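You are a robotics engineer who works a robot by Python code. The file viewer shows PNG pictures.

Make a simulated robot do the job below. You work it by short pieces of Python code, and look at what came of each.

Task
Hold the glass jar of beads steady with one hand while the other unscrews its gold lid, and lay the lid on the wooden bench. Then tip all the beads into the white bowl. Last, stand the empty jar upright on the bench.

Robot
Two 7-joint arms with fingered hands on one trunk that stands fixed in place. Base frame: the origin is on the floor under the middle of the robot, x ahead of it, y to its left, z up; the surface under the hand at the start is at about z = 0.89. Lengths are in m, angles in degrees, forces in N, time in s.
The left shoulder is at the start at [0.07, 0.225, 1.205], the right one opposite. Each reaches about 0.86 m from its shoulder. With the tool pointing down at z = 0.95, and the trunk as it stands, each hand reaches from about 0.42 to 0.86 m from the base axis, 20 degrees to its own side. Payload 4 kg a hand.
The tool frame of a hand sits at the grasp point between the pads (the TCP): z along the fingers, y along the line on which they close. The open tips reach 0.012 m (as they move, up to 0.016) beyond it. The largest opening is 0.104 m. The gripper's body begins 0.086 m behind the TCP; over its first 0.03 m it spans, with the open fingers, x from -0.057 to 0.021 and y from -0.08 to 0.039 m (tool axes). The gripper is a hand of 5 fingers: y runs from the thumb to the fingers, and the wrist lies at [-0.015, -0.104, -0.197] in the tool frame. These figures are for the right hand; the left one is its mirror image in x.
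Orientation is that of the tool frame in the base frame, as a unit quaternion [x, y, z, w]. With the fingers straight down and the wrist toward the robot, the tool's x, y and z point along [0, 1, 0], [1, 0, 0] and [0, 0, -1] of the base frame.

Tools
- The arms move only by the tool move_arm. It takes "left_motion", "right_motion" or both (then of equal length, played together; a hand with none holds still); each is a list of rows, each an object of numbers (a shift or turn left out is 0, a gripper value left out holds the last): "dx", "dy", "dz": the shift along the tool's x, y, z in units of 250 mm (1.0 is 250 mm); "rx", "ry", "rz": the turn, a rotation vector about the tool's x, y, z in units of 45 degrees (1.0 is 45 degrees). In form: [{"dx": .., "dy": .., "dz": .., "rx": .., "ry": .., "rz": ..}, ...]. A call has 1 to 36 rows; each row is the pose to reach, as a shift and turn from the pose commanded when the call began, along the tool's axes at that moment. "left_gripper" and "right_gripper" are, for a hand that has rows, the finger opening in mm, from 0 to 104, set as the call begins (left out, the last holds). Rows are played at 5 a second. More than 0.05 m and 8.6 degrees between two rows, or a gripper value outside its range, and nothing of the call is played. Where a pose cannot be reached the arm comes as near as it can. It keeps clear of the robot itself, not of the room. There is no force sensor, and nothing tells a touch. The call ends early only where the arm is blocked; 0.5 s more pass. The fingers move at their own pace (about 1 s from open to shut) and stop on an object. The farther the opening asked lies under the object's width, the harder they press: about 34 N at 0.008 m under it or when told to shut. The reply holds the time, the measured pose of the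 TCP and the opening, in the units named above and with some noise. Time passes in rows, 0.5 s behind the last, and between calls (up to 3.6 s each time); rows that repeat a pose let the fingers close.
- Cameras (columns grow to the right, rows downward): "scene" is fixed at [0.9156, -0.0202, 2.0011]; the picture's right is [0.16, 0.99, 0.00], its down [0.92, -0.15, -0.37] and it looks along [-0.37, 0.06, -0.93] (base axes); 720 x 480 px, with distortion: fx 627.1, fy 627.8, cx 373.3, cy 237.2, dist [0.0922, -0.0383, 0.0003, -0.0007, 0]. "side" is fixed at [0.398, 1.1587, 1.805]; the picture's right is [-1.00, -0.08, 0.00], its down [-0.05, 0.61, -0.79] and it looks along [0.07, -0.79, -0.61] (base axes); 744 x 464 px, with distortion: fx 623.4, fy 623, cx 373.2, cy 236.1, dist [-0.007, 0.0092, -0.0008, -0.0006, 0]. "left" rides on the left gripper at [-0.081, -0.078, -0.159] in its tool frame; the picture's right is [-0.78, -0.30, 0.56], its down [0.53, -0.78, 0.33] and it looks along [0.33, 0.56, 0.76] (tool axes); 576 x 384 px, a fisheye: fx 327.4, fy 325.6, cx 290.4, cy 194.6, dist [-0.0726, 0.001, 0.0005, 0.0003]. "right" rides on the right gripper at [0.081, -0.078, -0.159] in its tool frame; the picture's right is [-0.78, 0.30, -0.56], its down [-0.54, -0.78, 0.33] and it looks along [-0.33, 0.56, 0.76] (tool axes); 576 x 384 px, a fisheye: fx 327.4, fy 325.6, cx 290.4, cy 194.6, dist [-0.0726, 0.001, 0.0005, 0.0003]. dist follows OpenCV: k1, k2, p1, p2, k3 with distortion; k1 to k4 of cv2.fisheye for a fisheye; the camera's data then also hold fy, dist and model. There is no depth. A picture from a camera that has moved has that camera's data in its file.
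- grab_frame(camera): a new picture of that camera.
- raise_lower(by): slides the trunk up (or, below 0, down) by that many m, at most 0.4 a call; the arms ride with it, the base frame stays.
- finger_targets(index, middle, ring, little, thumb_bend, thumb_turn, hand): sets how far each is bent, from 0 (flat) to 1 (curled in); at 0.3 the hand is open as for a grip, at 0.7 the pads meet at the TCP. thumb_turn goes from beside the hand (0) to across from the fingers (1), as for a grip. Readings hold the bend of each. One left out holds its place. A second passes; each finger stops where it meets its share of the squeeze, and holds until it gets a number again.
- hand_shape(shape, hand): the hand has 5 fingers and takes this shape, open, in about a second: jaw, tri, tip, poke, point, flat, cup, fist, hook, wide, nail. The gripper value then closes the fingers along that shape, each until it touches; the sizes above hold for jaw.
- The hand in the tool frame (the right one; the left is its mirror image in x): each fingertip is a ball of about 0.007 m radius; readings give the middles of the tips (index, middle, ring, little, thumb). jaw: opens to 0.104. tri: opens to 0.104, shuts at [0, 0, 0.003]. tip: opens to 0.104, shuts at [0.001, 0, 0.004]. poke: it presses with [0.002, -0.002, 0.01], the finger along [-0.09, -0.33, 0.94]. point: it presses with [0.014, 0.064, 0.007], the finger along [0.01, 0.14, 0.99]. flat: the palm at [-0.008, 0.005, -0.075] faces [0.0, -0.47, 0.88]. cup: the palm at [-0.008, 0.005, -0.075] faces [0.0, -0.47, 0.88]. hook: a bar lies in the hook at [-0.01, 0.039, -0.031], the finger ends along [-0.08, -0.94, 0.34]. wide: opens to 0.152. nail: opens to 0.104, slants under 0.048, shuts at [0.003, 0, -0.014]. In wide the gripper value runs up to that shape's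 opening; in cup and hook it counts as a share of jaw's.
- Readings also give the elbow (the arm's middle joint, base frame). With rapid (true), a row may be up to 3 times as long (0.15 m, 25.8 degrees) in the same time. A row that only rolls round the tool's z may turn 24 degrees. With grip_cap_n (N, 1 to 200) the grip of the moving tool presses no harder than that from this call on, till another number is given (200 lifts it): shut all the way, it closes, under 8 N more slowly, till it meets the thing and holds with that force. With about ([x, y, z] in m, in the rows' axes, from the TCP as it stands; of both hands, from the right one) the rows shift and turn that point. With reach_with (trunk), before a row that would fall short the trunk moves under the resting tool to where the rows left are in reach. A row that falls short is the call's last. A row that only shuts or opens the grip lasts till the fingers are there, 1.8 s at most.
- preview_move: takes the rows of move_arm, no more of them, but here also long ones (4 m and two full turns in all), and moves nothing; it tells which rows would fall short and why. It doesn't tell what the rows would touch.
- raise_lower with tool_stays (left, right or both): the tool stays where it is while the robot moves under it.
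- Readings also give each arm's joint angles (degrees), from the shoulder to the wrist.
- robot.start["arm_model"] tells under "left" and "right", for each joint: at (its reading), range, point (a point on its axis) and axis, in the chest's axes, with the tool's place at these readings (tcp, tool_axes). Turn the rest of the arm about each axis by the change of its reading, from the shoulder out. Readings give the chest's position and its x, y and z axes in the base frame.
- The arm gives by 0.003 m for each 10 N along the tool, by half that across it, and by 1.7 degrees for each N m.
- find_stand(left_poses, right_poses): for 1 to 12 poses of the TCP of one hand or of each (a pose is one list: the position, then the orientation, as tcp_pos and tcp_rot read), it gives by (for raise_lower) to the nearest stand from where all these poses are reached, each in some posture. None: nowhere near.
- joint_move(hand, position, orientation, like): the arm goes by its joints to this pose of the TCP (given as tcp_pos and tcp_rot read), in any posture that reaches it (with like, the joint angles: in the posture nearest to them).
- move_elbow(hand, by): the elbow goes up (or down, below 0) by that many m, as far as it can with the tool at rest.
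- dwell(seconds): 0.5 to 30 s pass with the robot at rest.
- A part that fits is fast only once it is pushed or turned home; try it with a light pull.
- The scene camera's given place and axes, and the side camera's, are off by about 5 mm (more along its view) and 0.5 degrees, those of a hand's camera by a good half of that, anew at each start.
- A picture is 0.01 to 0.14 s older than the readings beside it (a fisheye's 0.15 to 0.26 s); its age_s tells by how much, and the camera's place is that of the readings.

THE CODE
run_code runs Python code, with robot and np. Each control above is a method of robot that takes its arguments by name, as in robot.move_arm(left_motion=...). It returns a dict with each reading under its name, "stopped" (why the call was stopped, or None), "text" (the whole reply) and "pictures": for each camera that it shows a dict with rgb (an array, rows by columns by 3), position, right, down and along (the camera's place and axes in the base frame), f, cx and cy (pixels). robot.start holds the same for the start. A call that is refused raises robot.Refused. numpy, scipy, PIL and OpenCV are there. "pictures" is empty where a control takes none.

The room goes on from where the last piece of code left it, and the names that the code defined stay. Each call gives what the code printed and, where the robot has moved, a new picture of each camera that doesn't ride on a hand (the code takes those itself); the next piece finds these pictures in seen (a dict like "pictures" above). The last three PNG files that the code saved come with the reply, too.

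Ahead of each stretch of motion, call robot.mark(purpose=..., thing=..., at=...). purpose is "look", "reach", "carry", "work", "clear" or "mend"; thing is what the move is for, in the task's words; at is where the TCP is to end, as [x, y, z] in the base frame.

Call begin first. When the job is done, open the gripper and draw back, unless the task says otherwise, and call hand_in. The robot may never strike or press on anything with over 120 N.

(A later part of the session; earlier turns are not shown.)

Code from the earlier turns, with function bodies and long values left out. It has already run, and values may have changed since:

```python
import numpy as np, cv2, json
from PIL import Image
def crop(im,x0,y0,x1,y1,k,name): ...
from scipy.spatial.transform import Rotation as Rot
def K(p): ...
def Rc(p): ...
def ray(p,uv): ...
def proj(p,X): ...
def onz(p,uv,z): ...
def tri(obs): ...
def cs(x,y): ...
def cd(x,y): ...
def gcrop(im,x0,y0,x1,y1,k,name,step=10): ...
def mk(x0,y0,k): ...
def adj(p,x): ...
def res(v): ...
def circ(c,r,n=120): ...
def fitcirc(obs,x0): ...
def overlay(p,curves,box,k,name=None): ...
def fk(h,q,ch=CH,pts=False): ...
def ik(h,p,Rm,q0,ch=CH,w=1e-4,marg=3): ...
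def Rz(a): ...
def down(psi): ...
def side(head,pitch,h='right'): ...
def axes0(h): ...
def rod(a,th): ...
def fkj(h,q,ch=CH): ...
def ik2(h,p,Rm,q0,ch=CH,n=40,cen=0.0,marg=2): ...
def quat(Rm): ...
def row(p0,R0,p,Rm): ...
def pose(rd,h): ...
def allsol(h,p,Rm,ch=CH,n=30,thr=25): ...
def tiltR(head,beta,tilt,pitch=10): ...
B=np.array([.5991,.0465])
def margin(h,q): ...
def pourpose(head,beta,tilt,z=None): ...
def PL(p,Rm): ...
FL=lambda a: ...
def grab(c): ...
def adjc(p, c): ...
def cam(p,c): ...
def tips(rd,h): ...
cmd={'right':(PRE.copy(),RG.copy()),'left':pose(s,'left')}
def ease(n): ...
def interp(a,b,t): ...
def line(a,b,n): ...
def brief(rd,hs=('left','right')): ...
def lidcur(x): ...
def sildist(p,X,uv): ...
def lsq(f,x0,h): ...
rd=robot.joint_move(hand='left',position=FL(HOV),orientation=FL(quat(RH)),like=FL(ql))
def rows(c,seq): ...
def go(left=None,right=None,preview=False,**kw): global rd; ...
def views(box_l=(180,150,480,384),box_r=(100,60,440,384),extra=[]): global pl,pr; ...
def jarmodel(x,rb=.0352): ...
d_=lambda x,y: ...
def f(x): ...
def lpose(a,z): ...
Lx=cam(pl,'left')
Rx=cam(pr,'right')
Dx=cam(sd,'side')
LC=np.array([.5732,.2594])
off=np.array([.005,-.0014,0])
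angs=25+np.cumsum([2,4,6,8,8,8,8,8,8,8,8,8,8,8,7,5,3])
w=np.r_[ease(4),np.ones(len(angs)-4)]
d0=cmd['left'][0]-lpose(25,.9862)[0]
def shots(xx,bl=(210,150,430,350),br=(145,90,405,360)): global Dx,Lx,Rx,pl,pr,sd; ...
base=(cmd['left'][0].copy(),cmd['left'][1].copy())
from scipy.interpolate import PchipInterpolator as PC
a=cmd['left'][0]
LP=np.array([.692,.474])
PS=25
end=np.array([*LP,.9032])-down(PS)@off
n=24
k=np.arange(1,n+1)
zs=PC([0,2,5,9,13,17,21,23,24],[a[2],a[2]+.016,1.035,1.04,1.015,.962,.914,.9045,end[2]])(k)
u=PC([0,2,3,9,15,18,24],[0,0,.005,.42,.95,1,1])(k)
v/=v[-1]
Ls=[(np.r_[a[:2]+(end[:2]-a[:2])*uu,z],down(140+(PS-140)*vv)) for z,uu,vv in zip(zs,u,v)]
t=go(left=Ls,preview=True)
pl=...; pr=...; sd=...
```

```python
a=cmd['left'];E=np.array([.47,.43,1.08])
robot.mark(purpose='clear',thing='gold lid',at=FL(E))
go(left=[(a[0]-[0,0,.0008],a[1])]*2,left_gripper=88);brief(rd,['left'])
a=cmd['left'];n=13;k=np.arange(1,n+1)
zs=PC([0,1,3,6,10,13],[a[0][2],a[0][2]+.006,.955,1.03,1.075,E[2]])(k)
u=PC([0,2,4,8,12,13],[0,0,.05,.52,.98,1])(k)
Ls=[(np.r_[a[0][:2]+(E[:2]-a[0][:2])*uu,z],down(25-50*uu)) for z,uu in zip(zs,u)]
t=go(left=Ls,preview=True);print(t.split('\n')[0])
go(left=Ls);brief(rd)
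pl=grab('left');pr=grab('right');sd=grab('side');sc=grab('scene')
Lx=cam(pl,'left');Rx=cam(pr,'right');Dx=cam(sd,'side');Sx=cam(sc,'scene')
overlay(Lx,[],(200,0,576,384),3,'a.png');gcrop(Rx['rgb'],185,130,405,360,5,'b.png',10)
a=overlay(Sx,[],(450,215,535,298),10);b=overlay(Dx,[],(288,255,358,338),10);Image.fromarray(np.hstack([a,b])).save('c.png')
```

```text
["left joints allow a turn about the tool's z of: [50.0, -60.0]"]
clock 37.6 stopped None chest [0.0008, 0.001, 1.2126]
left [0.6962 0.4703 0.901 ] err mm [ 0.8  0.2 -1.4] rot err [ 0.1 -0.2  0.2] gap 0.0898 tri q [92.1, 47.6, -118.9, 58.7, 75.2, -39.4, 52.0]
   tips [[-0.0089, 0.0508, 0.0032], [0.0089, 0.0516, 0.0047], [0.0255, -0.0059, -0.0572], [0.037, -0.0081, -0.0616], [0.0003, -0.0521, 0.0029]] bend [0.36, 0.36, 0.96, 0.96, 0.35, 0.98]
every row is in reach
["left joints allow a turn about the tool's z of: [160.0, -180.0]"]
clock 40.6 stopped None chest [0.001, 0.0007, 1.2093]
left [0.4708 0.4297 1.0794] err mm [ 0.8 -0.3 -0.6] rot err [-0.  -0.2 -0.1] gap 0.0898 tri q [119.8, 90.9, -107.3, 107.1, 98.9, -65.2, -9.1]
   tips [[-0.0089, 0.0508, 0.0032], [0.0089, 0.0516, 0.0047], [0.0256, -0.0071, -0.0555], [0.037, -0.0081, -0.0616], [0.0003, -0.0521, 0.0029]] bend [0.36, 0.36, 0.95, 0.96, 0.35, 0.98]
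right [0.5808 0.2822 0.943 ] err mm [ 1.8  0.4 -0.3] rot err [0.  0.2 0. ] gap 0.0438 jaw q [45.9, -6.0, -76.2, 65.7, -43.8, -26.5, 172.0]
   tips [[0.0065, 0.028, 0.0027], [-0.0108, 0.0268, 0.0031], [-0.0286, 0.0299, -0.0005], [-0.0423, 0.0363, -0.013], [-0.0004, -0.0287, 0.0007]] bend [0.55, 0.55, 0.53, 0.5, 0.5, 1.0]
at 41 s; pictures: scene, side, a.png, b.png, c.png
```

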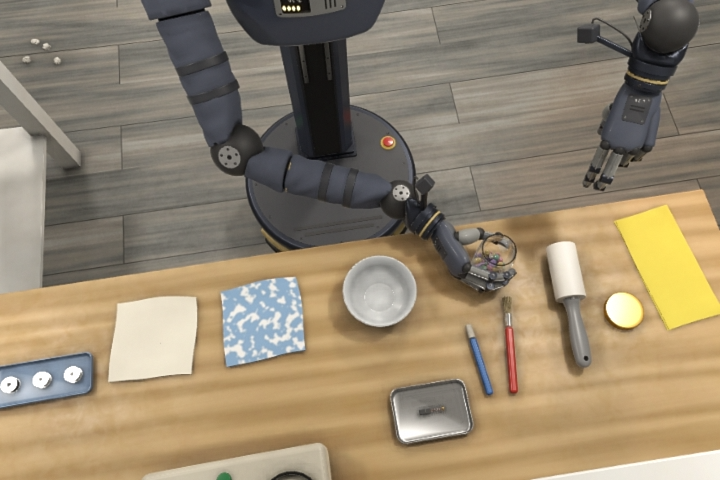

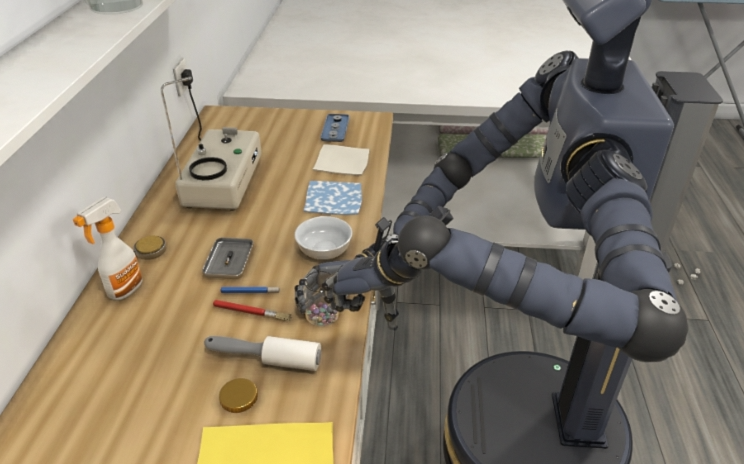

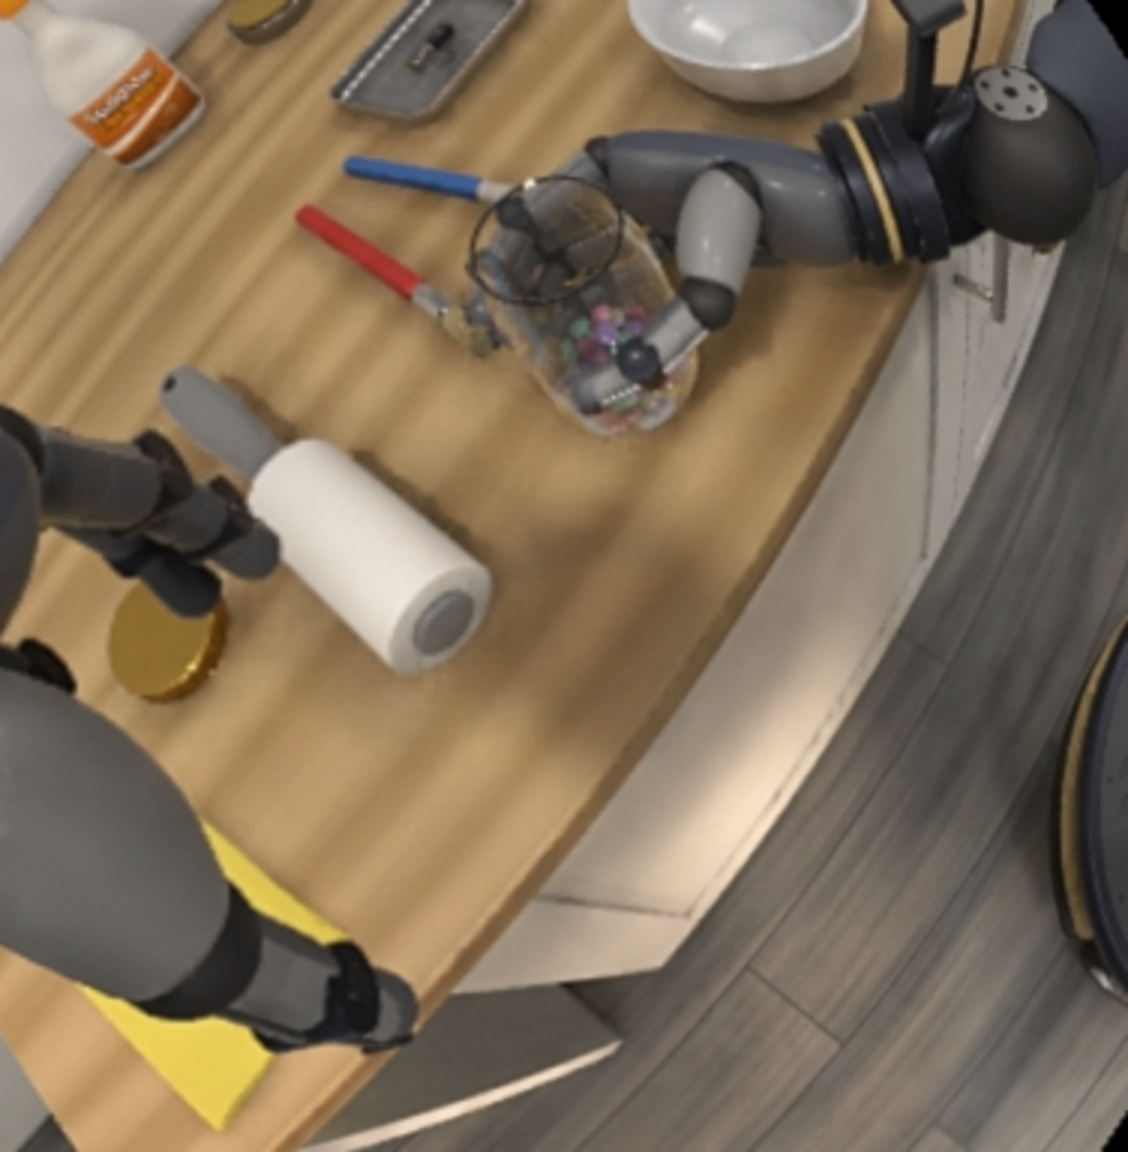

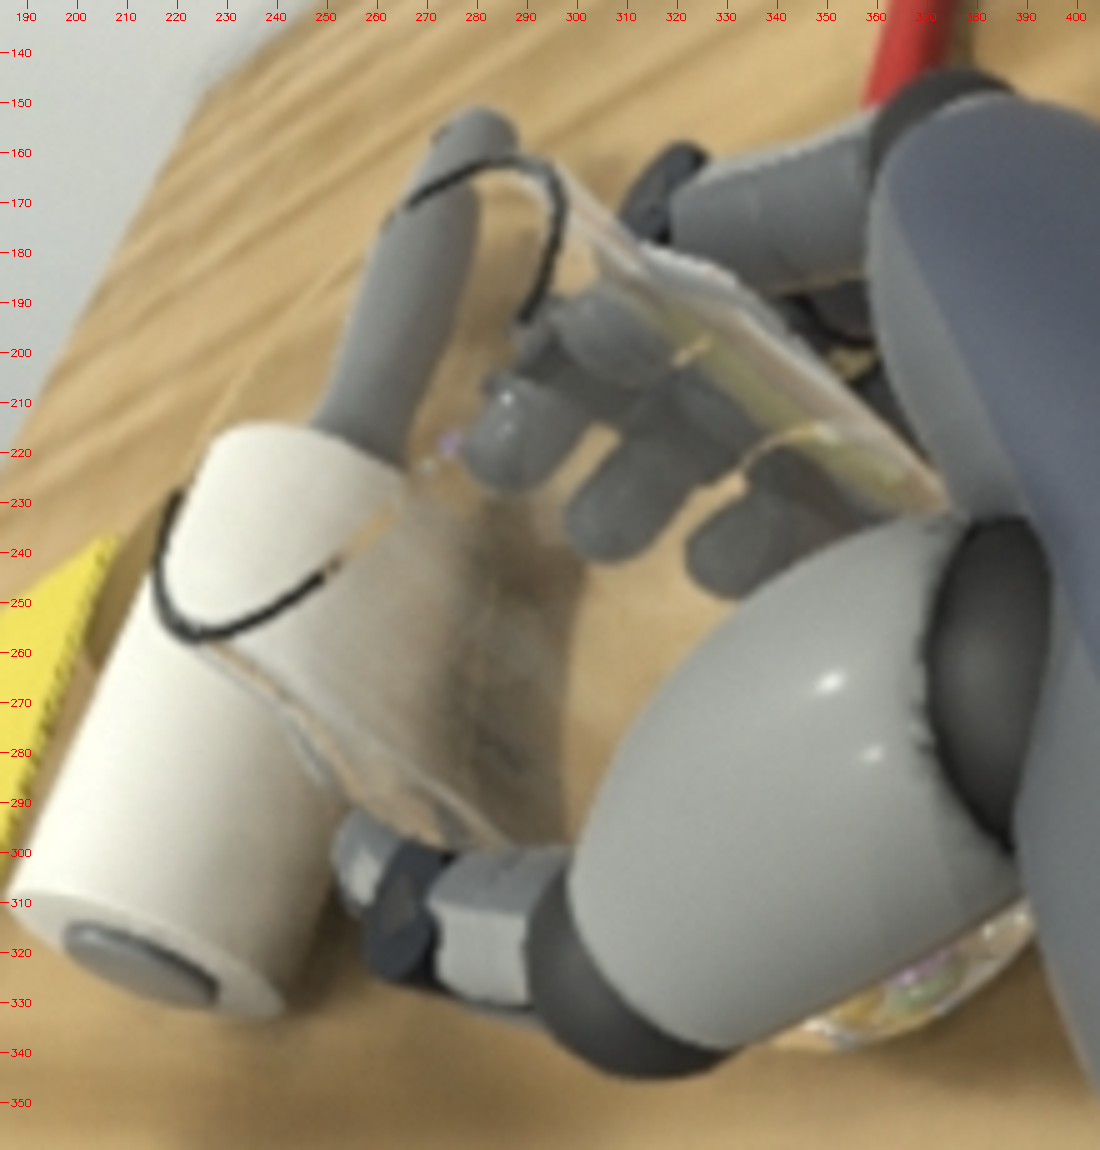

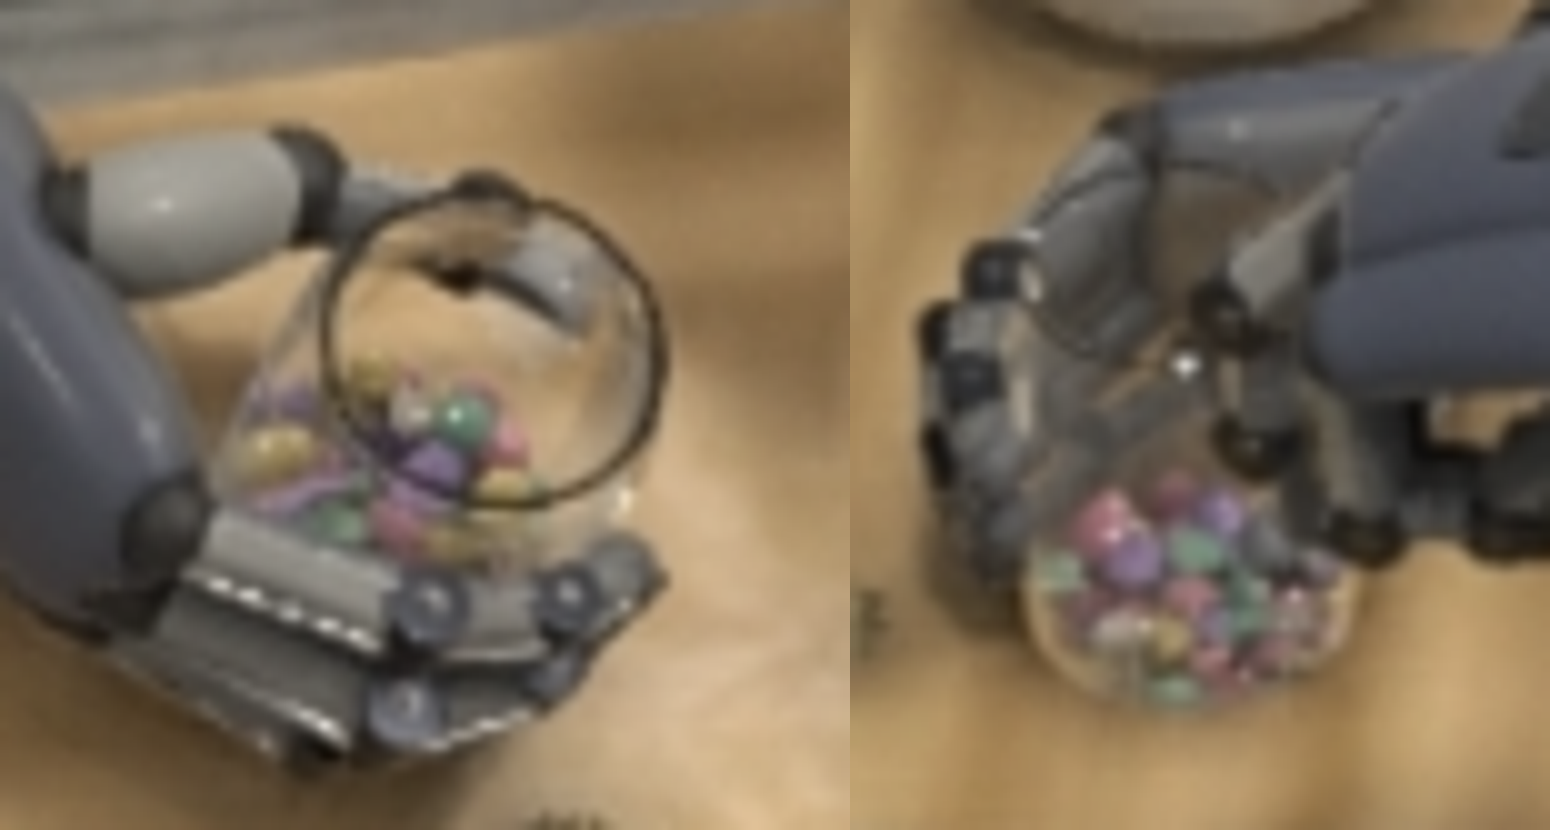

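```python
a_=mk(200,0,3);b_=mk(185,130,5);c_=mk(450,215,10);d_=lambda x,y:mk(288,255,10)(x-850,y)
mo=[(Lx,[a_(471,252),a_(560,177),a_(622,225),a_(530,302),a_(500,200),a_(595,278)],1),(Rx,[b_(505,163),b_(560,210),b_(530,310),b_(420,197),b_(158,570),b_(205,636),b_(320,578),b_(175,500)],.5),(Sx,[c_(480,196),c_(660,360),c_(510,500),c_(326,330)],1)]
bo=[(Lx,[a_(620,436),a_(697,375),a_(565,415),a_(670,418)],1),(Rx,[b_(830,1051),b_(930,1015),b_(1025,928)],.5),(Dx,[d_(1190,708),d_(1028,590),d_(1075,675),d_(1358,600),d_(1310,675)],1)]
def mouth(x):
    Rm=Rot.from_rotvec([x[3],x[4],0]).as_matrix();t=np.linspace(0,2*np.pi,180);return (np.c_[np.cos(t),np.sin(t),0*t]*x[5])@Rm.T+x[:3]
def bodyof(x): return jarmodel(np.array([*x[:5],-.0015]))[1]
def f(x): return np.concatenate([w*sildist(p,mouth(x),uv) for p,uv,w in mo]+[w*sildist(p,np.vstack(bodyof(x)),uv) for p,uv,w in bo])
x,r_=lsq(f,[.574,.26,.986,0,0,.028],[3e-4]*3+[.01]*2+[3e-4]);print(x,np.degrees(x[3:5]),np.round(r_,1))
MX=x.copy();ax=Rot.from_rotvec([x[3],x[4],0]).apply([0,0,1])
pR,RR=pose(rd,'right');m_t=RR.T@(x[:3]-pR);ax_t=RR.T@ax;print('mouth in tool',m_t,'axis',ax_t,'base',x[:3]-ax*.096)
for n,ob in {'thumb mcp':[(Lx,a_(707,301)),(Sx,c_(310,172))],'thumb ip':[(Lx,a_(640,360)),(Sx,c_(480,225)),(Rx,b_(405,915))],'thenar':[(Lx,a_(717,225)),(Sx,c_(190,212))],'thumb nail':[(Lx,a_(590,408)),(Sx,c_(590,250))],'wrist':[(Lx,a_(1011,92)),(Sx,(402,192))],'cam':[(Lx,a_(930,0)),(Sx,(425,184))]}.items():
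    X,e=tri(ob);print(n,X,np.round(e,1).tolist(),'tool',RR.T@(X-pR))
```

```text
[ 0.5714  0.2585  0.984  -0.0237 -0.0079  0.0288] [-1.3598 -0.4525] [ 0.7  0.  -1.5  0.3  0.6 -0.8  0.3 -0.6  0.   0.2  0.   0.5  0.5 -0.1  1.2 -1.3 -0.7  1.2 -0.1 -1.4  1.4 -1.1  0.   1.3  2.5  0.4  0.1  0.   0.9  0.2]
mouth in tool [ 0.0373 -0.0028 -0.0305] axis [ 0.9927  0.0297 -0.1167] base [0.5722 0.2562 0.888 ]
thumb mcp [0.5221 0.243  0.9495] [[-2.1, 0.9], [-1.3, -0.7]] tool [ 0.0016 -0.0494 -0.0508]
thumb ip [0.5349 0.274  0.9464] [[-2.1, 0.0], [-0.2, -1.4], [3.9, -0.1]] tool [ 0.0028 -0.0431 -0.0177]
thenar [0.5295 0.2168 0.9603] [[-2.8, 1.2], [-1.7, -1.1]] tool [ 0.0084 -0.0365 -0.0762]
thumb nail [0.5433 0.2951 0.9389] [[0.7, -0.3], [0.5, 0.2]] tool [-0.0017 -0.0395  0.0055]
wrist [0.4353 0.1129 0.9821] [[-2.1, 0.6], [-1.0, -1.3]] tool [ 0.0163 -0.1072 -0.199 ]
cam [0.4544 0.1465 1.0412] [[-2.5, 0.8], [-1.1, -1.4]] tool [ 0.0794 -0.0927 -0.1707]
at 41 s; pictures: none, as the robot has not moved
```

```python
m_t=np.array([.0385,-.0025,-.030]);ax_t=np.array([.9927,.0297,-.1167]);ax_t/=np.linalg.norm(ax_t)
e1=np.array([0,0,1.])-ax_t*ax_t[2];e1/=np.linalg.norm(e1);e2=np.cross(ax_t,e1)   # e1 forward, e2 toward thumb
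JT=np.array([e1,e2,ax_t]).T
def upright(head): return Rz(head)@JT.T
BETA=42
d_t=e1*np.cos(np.radians(BETA))+e2*np.sin(np.radians(BETA));lip_t=m_t+.029*d_t
def jpose(lip,head,tilt):
    dd=Rz(head+BETA)@[1,0,0];Rm=Rot.from_rotvec(np.cross([0,0,1],dd)*np.radians(tilt)).as_matrix()@upright(head)
    return np.array(lip)-Rm@lip_t,Rm
sph=[]
def cap(a,b,r,n=5):
    for t in np.linspace(0,1,n):sph.append([*(np.array(a)*(1-t)+np.array(b)*t),r])
cap([0,-.029,.001],[.002,-.043,-.018],.009);cap([.002,-.043,-.018],[.002,-.049,-.051],.011);cap([.002,-.049,-.051],[.006,-.03,-.09],.017);sph.append([-.002,-.039,.005,.005])
for x_ in(.008,-.011,-.029,-.046):
    cap([x_,.029,.002],[x_,.043,-.016],.009);cap([x_,.043,-.016],[x_,.052,-.038],.01);cap([x_,.052,-.038],[x_,.028,-.08],.011)
for x_ in(.006,-.018,-.042):cap([x_,.028,-.08],[x_,-.055,-.135],.018)
cap([-.015,-.065,-.145],[-.015,-.104,-.197],.043);sph.append([.08,-.088,-.168,.027])
nh=len(sph)
for dz_,r_ in((0,.030),(.008,.030),(.016,.031),(.024,.0335),(.032,.0355),(.045,.0355),(.06,.0355),(.075,.0355),(.09,.0355),(.096,.031)):
    for t in np.linspace(0,2*np.pi,24,endpoint=False):sph.append([*(m_t-ax_t*dz_+r_*(e1*np.cos(t)+e2*np.sin(t))),0])
sph=np.array(sph)
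tt=np.linspace(0,np.pi/2*.92,30);prof=np.vstack([np.c_[np.linspace(0,.026,8),np.full(8,.896)],np.c_[.026+.0365*np.sin(tt)**.9,.896+.041*(1-np.cos(tt))/(1-np.cos(tt[-1]))],[[.064,.9375],[.066,.937],[.065,.925],[.06,.91]]])
def clear(p,Rm):
    X=sph[:,:3]@Rm.T+p;r=np.linalg.norm(X[:,:2]-B,axis=1)
    db=np.min(np.hypot(r[:,None]-prof[:,0],X[:,2:3]-prof[:,1]),axis=1)-sph[:,3]
    dt=np.hypot(np.maximum(X[:,2]-.89,0),np.maximum(.483-X[:,0],0))-sph[:,3]
    return db[:nh].min(),db[nh:].min(),dt[:nh].min(),dt[nh:].min()
c0=cmd['right'];lip0=c0[0]+c0[1]@lip_t;v=c0[1]@e1;h0=np.degrees(np.arctan2(v[1],v[0]));print(lip0,h0,np.degrees(Rot.from_matrix(jpose(lip0,h0,0)[1]@c0[1].T).as_rotvec()))
HP=68;dd=(Rz(HP+BETA)@[1,0,0])[:2]
def lipat(s_,z): return np.r_[B+s_*dd,z]
TT=[50,65,80,90,105,120,135,150,160];SS=[-.008,-.010,-.010,-.010,-.012,-.015,-.018,-.021,-.023];ZZ=[1.012,.986,.966,.957,.948,.943,.941,.941,.942]
def ppose(t): return jpose(lipat(PC(TT,SS)(t),PC(TT,ZZ)(t)),HP,t)
q=np.array([55,27,-80,105,-28,-63,100.])
for t in range(50,161,10):
    p,Rm=ppose(t);q,e=ik2('right',p,Rm,q,cen=5);print(t,p,np.round(np.array(clear(p,Rm))*1e3),np.round(q),round(e,4))
n=22;k=np.arange(1,n+1);Lend=lipat(-.010,.986)
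u=PC([0,2,4,9,14,17,22],[0,0,.06,.5,.93,.99,1])(k)
zs=PC([0,1,4,7,12,16,19,22],[lip0[2],lip0[2]+.005,1.035,1.058,1.056,1.03,1.002,.986])(k)
th=PC([0,6,9,13,17,20,22],[0,0,5,22,46,60,65])(k)
Cs=[jpose(np.r_[lip0[:2]+(Lend[:2]-lip0[:2])*uu,z],h0+(HP-h0)*uu,t) for uu,z,t in zip(u,zs,th)]
prev=c0
for x_ in Cs:
    print(x_[0],np.round(np.array(clear(*x_))*1e3),round(np.linalg.norm(x_[0]-prev[0]),3),round(np.degrees(Rot.from_matrix(x_[1]@prev[1].T).magnitude()),1));prev=x_
print(go(right=Cs+[ppose(t) for t in range(75,161,10)],preview=True))
```

```text
[0.5552 0.2838 0.9847] 78.28039117419539 [ 1.3862  0.6396 -0.0097]
50 [0.634  0.0081 0.9949] [39. 14. 75. 59.] [ 55.  32. -72. 104.  -9. -45. 107.] 0.0
60 [0.6354 0.0043 0.9841] [24. 15. 62. 53.] [ 56.  31. -75. 103. -10. -48.  99.] 0.0
70 [0.6358 0.003  0.9763] [13. 15. 52. 52.] [ 58.  30. -77. 103. -12. -51.  92.] 0.0
80 [0.6358 0.0032 0.9712] [ 6. 12. 47. 54.] [ 59.  29. -80. 103. -13. -55.  85.] 0.0
90 [0.6352 0.0047 0.9696] [ 2. 14. 45. 61.] [ 61.  27. -83. 103. -14. -59.  78.] 0.0
100 [0.6346 0.0063 0.9701] [ 1. 16. 47. 60.] [ 62.  25. -85. 102. -16. -63.  70.] 0.0
110 [0.6339 0.0084 0.9721] [ 4. 19. 51. 55.] [ 63.  23. -87. 102. -17. -67.  62.] 0.0
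120 [0.6329 0.0112 0.9748] [ 9. 23. 56. 52.] [ 64.  21. -89. 101. -19. -70.  54.] 0.0
130 [0.6315 0.0149 0.9778] [15. 26. 59. 51.] [ 64.  18. -90. 100. -21. -72.  46.] 0.0
140 [0.6299 0.0193 0.981 ] [22. 30. 47. 50.] [ 64.  16. -92.  98. -24. -74.  38.] 0.0
150 [0.6281 0.0242 0.9834] [26. 34. 36. 51.] [ 63.  14. -93.  97. -27. -76.  30.] 0.0
160 [0.6262 0.0294 0.9855] [28. 35. 27. 52.] [ 62.  12. -93.  95. -30. -77.  21.] 0.0
[0.5786 0.2828 0.948 ] [ 47. 113.   4.   4.] 0.005 1.5
[0.5786 0.2828 0.9606] [ 50. 113.  17.  16.] 0.013 0.0
[0.5795 0.2779 0.9786] [ 53. 108.  35.  34.] 0.019 0.2
[0.5814 0.2678 0.9934] [48. 98. 49. 49.] 0.018 0.4
[0.5842 0.2531 1.0038] [41. 85. 60. 59.] 0.018 0.6
[0.5881 0.2318 1.0127] [34. 67. 69. 68.] 0.023 0.9
[0.593  0.2064 1.0165] [31. 47. 73. 72.] 0.026 1.3
[0.5984 0.1794 1.0169] [34. 30. 74. 72.] 0.028 2.2
[0.6036 0.1541 1.0173] [35. 28. 75. 72.] 0.026 2.5
[0.6088 0.1282 1.0178] [31. 26. 77. 72.] 0.026 3.2
[0.6147 0.0996 1.0187] [34. 28. 80. 72.] 0.029 4.3
[0.6203 0.0718 1.0199] [38. 40. 84. 74.] 0.028 4.9
[0.625  0.0485 1.0191] [39. 37. 87. 73.] 0.024 5.1
[0.6284 0.0328 1.0154] [41. 30. 87. 70.] 0.016 5.6
[0.6307 0.0226 1.0107] [45. 23. 87. 67.] 0.011 6.3
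[0.6326 0.0146 1.0064] [50. 18. 88. 65.] 0.009 6.4
[0.6338 0.01   1.001 ] [47. 17. 82. 63.] 0.007 5.8
[0.6345 0.0075 0.9943] [38. 15. 74. 59.] 0.007 5.2
[0.6351 0.0056 0.9893] [30. 17. 68. 56.] 0.005 4.9
[0.6354 0.0044 0.9857] [25. 16. 63. 55.] 0.004 3.9
[0.6356 0.0037 0.9824] [21. 15. 59. 53.] 0.003 2.9
[0.6357 0.0033 0.9798] [18. 15. 57. 52.] 0.003 2.1
every row is in reach
right fingertips at the last pose, as now bent (base frame): [[0.643, 0.051, 0.984], [0.644, 0.044, 1.001], [0.643, 0.043, 1.019], [0.636, 0.049, 1.036], [0.614, 0.002, 0.977]]
at 41 s; pictures: scene, side
```

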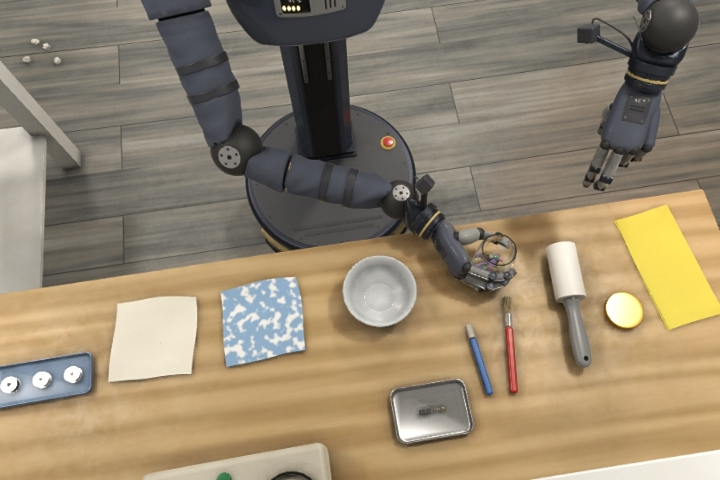

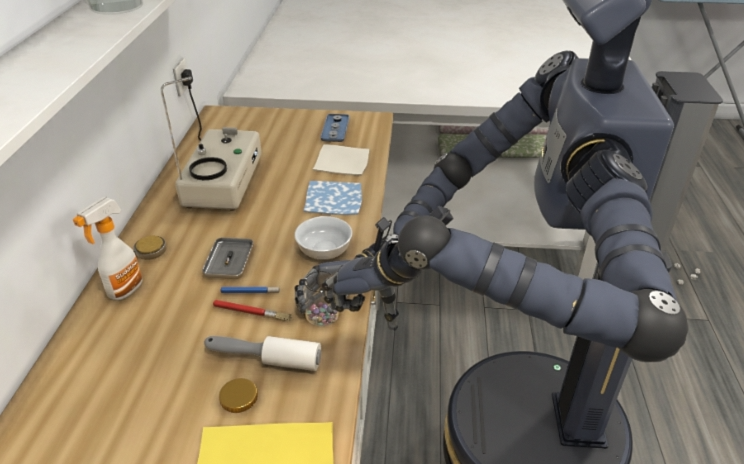

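```python
ZZ=[1.010,.985,.966,.958,.949,.942,.939,.939,.940]
for BETA,HP in((42,68),(34,72),(26,76),(18,80)):
    d_t=e1*np.cos(np.radians(BETA))+e2*np.sin(np.radians(BETA));lip_t=m_t+.029*d_t;dd=(Rz(HP+BETA)@[1,0,0])[:2]
    out=[];q=np.array([55,27,-80,105,-28,-63,100.])
    for t in range(60,161,10):
        p,Rm=ppose(t);q,e=ik2('right',p,Rm,q,cen=5);out.append(np.round(np.array(clear(p,Rm))[:3]*1e3))
    print(BETA,np.array(out).T,np.round(q),e)
```

```text
42 [[23. 13.  6.  3.  2.  4.  8. 13. 21. 24. 26.]
 [14. 14. 12. 15. 17. 19. 22. 25. 29. 33. 34.]
 [60. 52. 47. 46. 48. 51. 55. 58. 46. 35. 27.]] [ 62.  12. -94.  95. -30. -77.  21.] 2.4660245348874447e-10
34 [[22. 12.  6.  3.  3.  5.  9. 14. 21. 27. 28.]
 [14. 14. 12. 15. 17. 19. 22. 25. 29. 33. 34.]
 [61. 53. 48. 47. 49. 52. 56. 62. 54. 40. 28.]] [ 64.   6. -94.  89. -24. -89.  20.] 5.419056602660565e-10
26 [[22. 12.  5.  4.  4.  7. 11. 16. 23. 30. 31.]
 [14. 14. 12. 15. 17. 19. 22. 25. 29. 33. 34.]
 [63. 55. 50. 50. 51. 54. 58. 63. 60. 41. 25.]] [  70.   -2.  -99.   81.  -12. -100.   24.] 9.692392272883865e-10
18 [[22. 12.  7.  6.  7. 10. 13. 18. 25. 30. 33.]
 [14. 14. 12. 15. 17. 19. 22. 25. 29. 33. 34.]
 [66. 58. 53. 53. 54. 57. 61. 65. 65. 42. 21.]] [  79.  -11. -109.   70.    9. -106.   34.] 1.6031188369993762e-09
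at 41 s; pictures: none, as the robot has not moved
```

```python
BETA,HP=34,72
ZZ=[1.010,.985,.968,.961,.951,.942,.939,.939,.940]
d_t=e1*np.cos(np.radians(BETA))+e2*np.sin(np.radians(BETA));lip_t=m_t+.029*d_t;dd=(Rz(HP+BETA)@[1,0,0])[:2]
c0=cmd['right'];lip0=c0[0]+c0[1]@lip_t;Lend=lipat(-.010,.985);RHOME=(c0[0].copy(),c0[1].copy())
zs=PC([0,1,4,7,12,16,19,22],[lip0[2],lip0[2]+.005,1.033,1.054,1.052,1.029,1.002,.985])(k)
Cs=[jpose(np.r_[lip0[:2]+(Lend[:2]-lip0[:2])*uu,z],h0+(HP-h0)*uu,t) for uu,z,t in zip(u,zs,th)]
Cs[0]=(c0[0]+[0,0,.005],c0[1]);Cs[1]=(Cs[1][0],interp(c0,Cs[1],.5)[1])
print(np.min([clear(*x_) for x_ in Cs[2:]],axis=0))
t=go(right=Cs+[ppose(t) for t in range(75,161,10)],preview=True);print(t.split('\n')[0])
if t.startswith('every'):
    robot.mark(purpose='carry',thing='jar of beads to the white bowl',at=FL(Cs[-1][0]))
    go(right=Cs);brief(rd,['right'])
def pourviews():
    global pl,pr,sd,sc,Lx,Rx,Dx,Sx
    pl=grab('left');pr=grab('right');sd=grab('side');sc=grab('scene')
    Lx=cam(pl,'left');Rx=cam(pr,'right');Dx=cam(sd,'side');Sx=cam(sc,'scene')
    p,Rm=pose(rd,'right');t=np.linspace(0,2*np.pi,30)[:,None];ring=e1*np.cos(t)+e2*np.sin(t)
    cur=[((m_t+.029*ring)@Rm.T+p,(255,0,0)),((m_t-.09*ax_t+.0352*ring)@Rm.T+p,(0,255,255))]
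    overlay(Rx,cur,(0,0,576,384),2,'a.png')
    Image.fromarray(np.hstack([overlay(Sx,cur,(300,220,450,350),6),overlay(Dx,cur,(270,150,390,280),6)])).save('b.png')
    overlay(Lx,cur,(340,0,576,120),5,'c.png')
pourviews()
```

```text
[0.0167 0.014  0.0334 0.0331]
every row is in reach
["right joints allow a turn about the tool's z of: [130.0, -340.0]"]
clock 45.3 stopped None chest [0.0005, 0.0002, 1.2116]
right [0.6315 0.0008 0.9749] err mm [ 1.6 -0.5 -1.6] rot err [-0.1  0.1  0.1] gap 0.0438 jaw q [75.2, 31.4, -96.0, 103.7, 0.6, -52.9, 108.0]
   tips [[0.0065, 0.028, 0.0027], [-0.0108, 0.0268, 0.0031], [-0.0286, 0.0299, -0.0005], [-0.0421, 0.0349, -0.0132], [0.0007, -0.0285, 0.0024]] bend [0.55, 0.55, 0.53, 0.5, 0.5, 1.0]
at 46 s; pictures: scene, side, a.png, b.png, c.png
```

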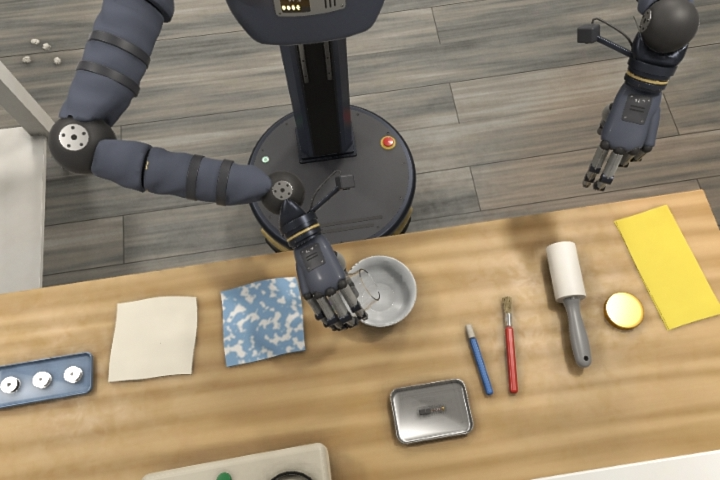

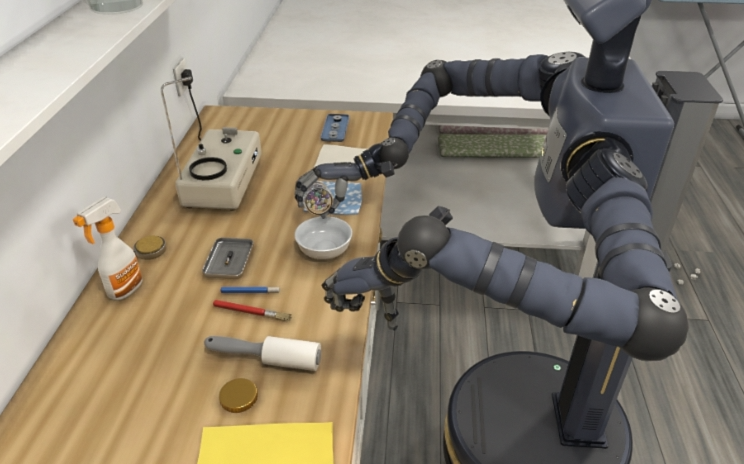

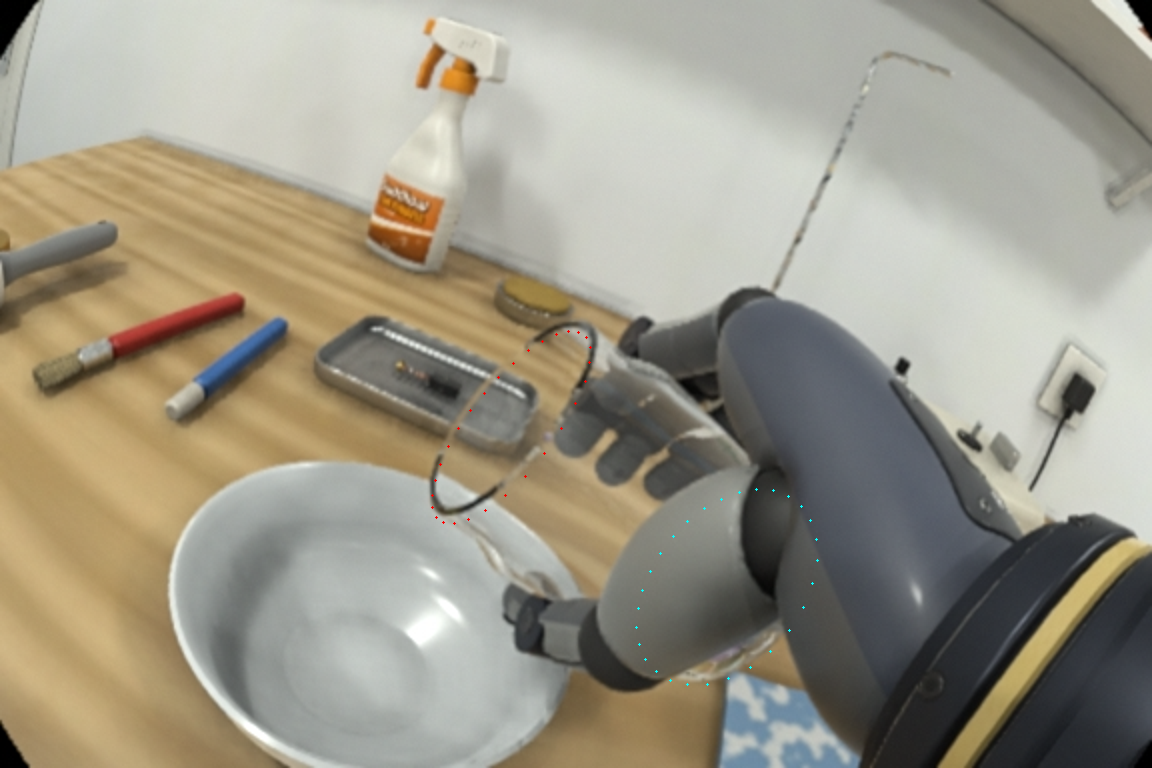

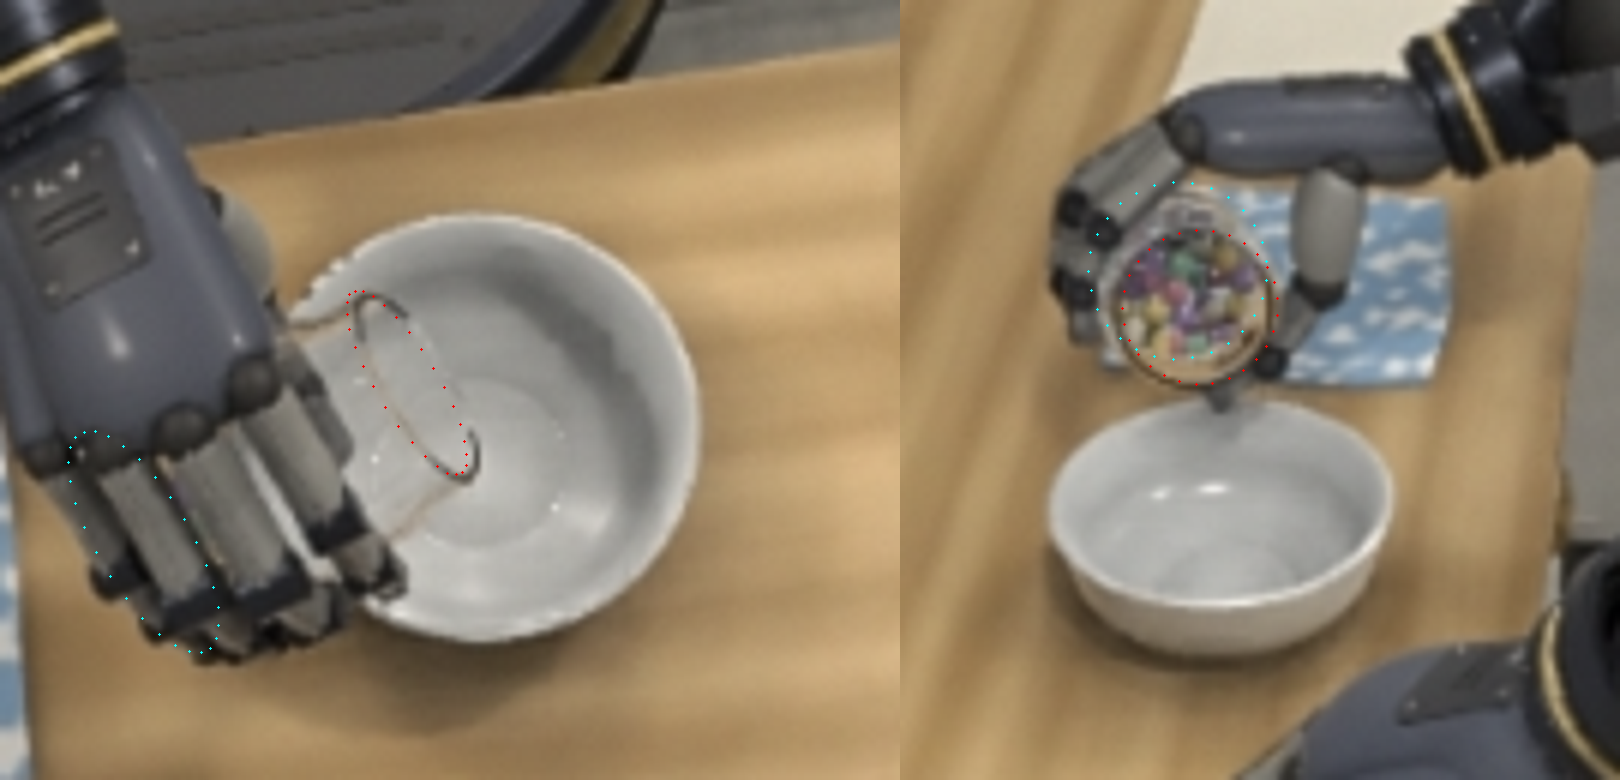

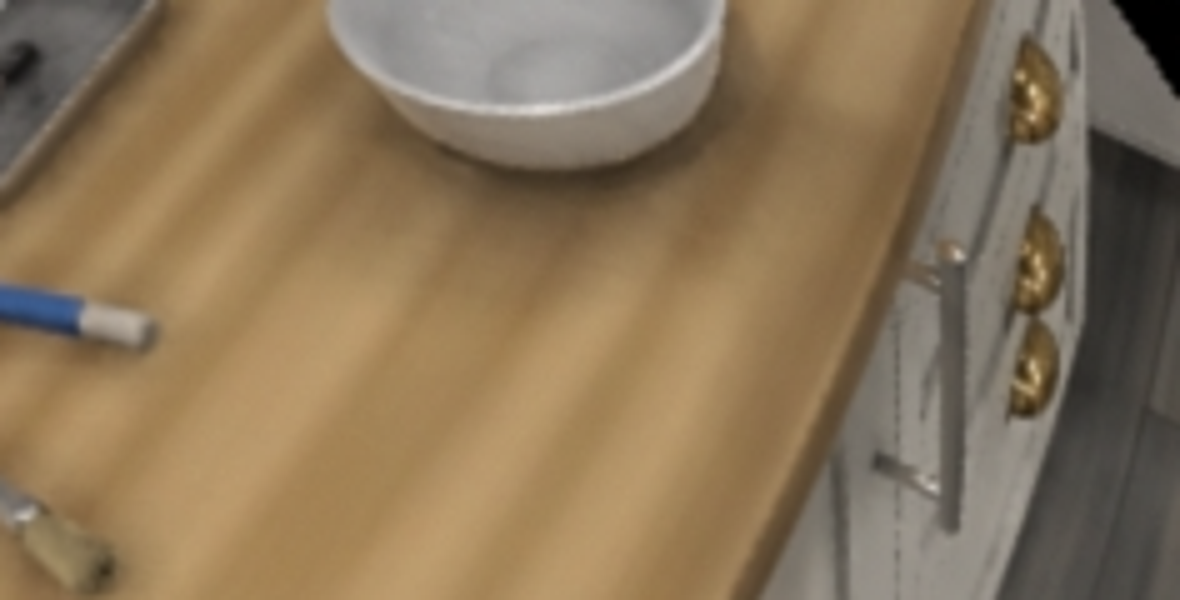

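```python
ts=65+np.cumsum([2,3,3,3,3,2.5,2.5,2,2,2,2,2,2,2,2,2,2,2,2,2,2,2,1]);print(ts[-1])
Ps=[ppose(t) for t in ts]
robot.mark(purpose='work',thing='tip the beads into the white bowl',at=FL(ppose(150)[0]))
go(right=Ps);brief(rd,['right'])
pourviews()
```

```text
115.0
["right joints allow a turn about the tool's z of: [90.0, -70.0]"]
clock 50.4 stopped None chest [-0.0002, 0.001, 1.2137]
right [0.6286 0.0065 0.9714] err mm [-0.1  0.9  0.4] rot err [ 0.1 -0.1  0. ] gap 0.0436 jaw q [85.8, 14.1, -111.8, 99.2, 3.7, -78.7, 77.2]
   tips [[0.0051, 0.0281, 0.0023], [-0.0103, 0.0272, 0.0025], [-0.0276, 0.0312, -0.0002], [-0.0429, 0.0354, -0.0123], [0.0006, -0.028, 0.0011]] bend [0.55, 0.56, 0.53, 0.51, 0.5, 1.0]
at 52 s; pictures: scene, side, a.png, b.png, c.png
```

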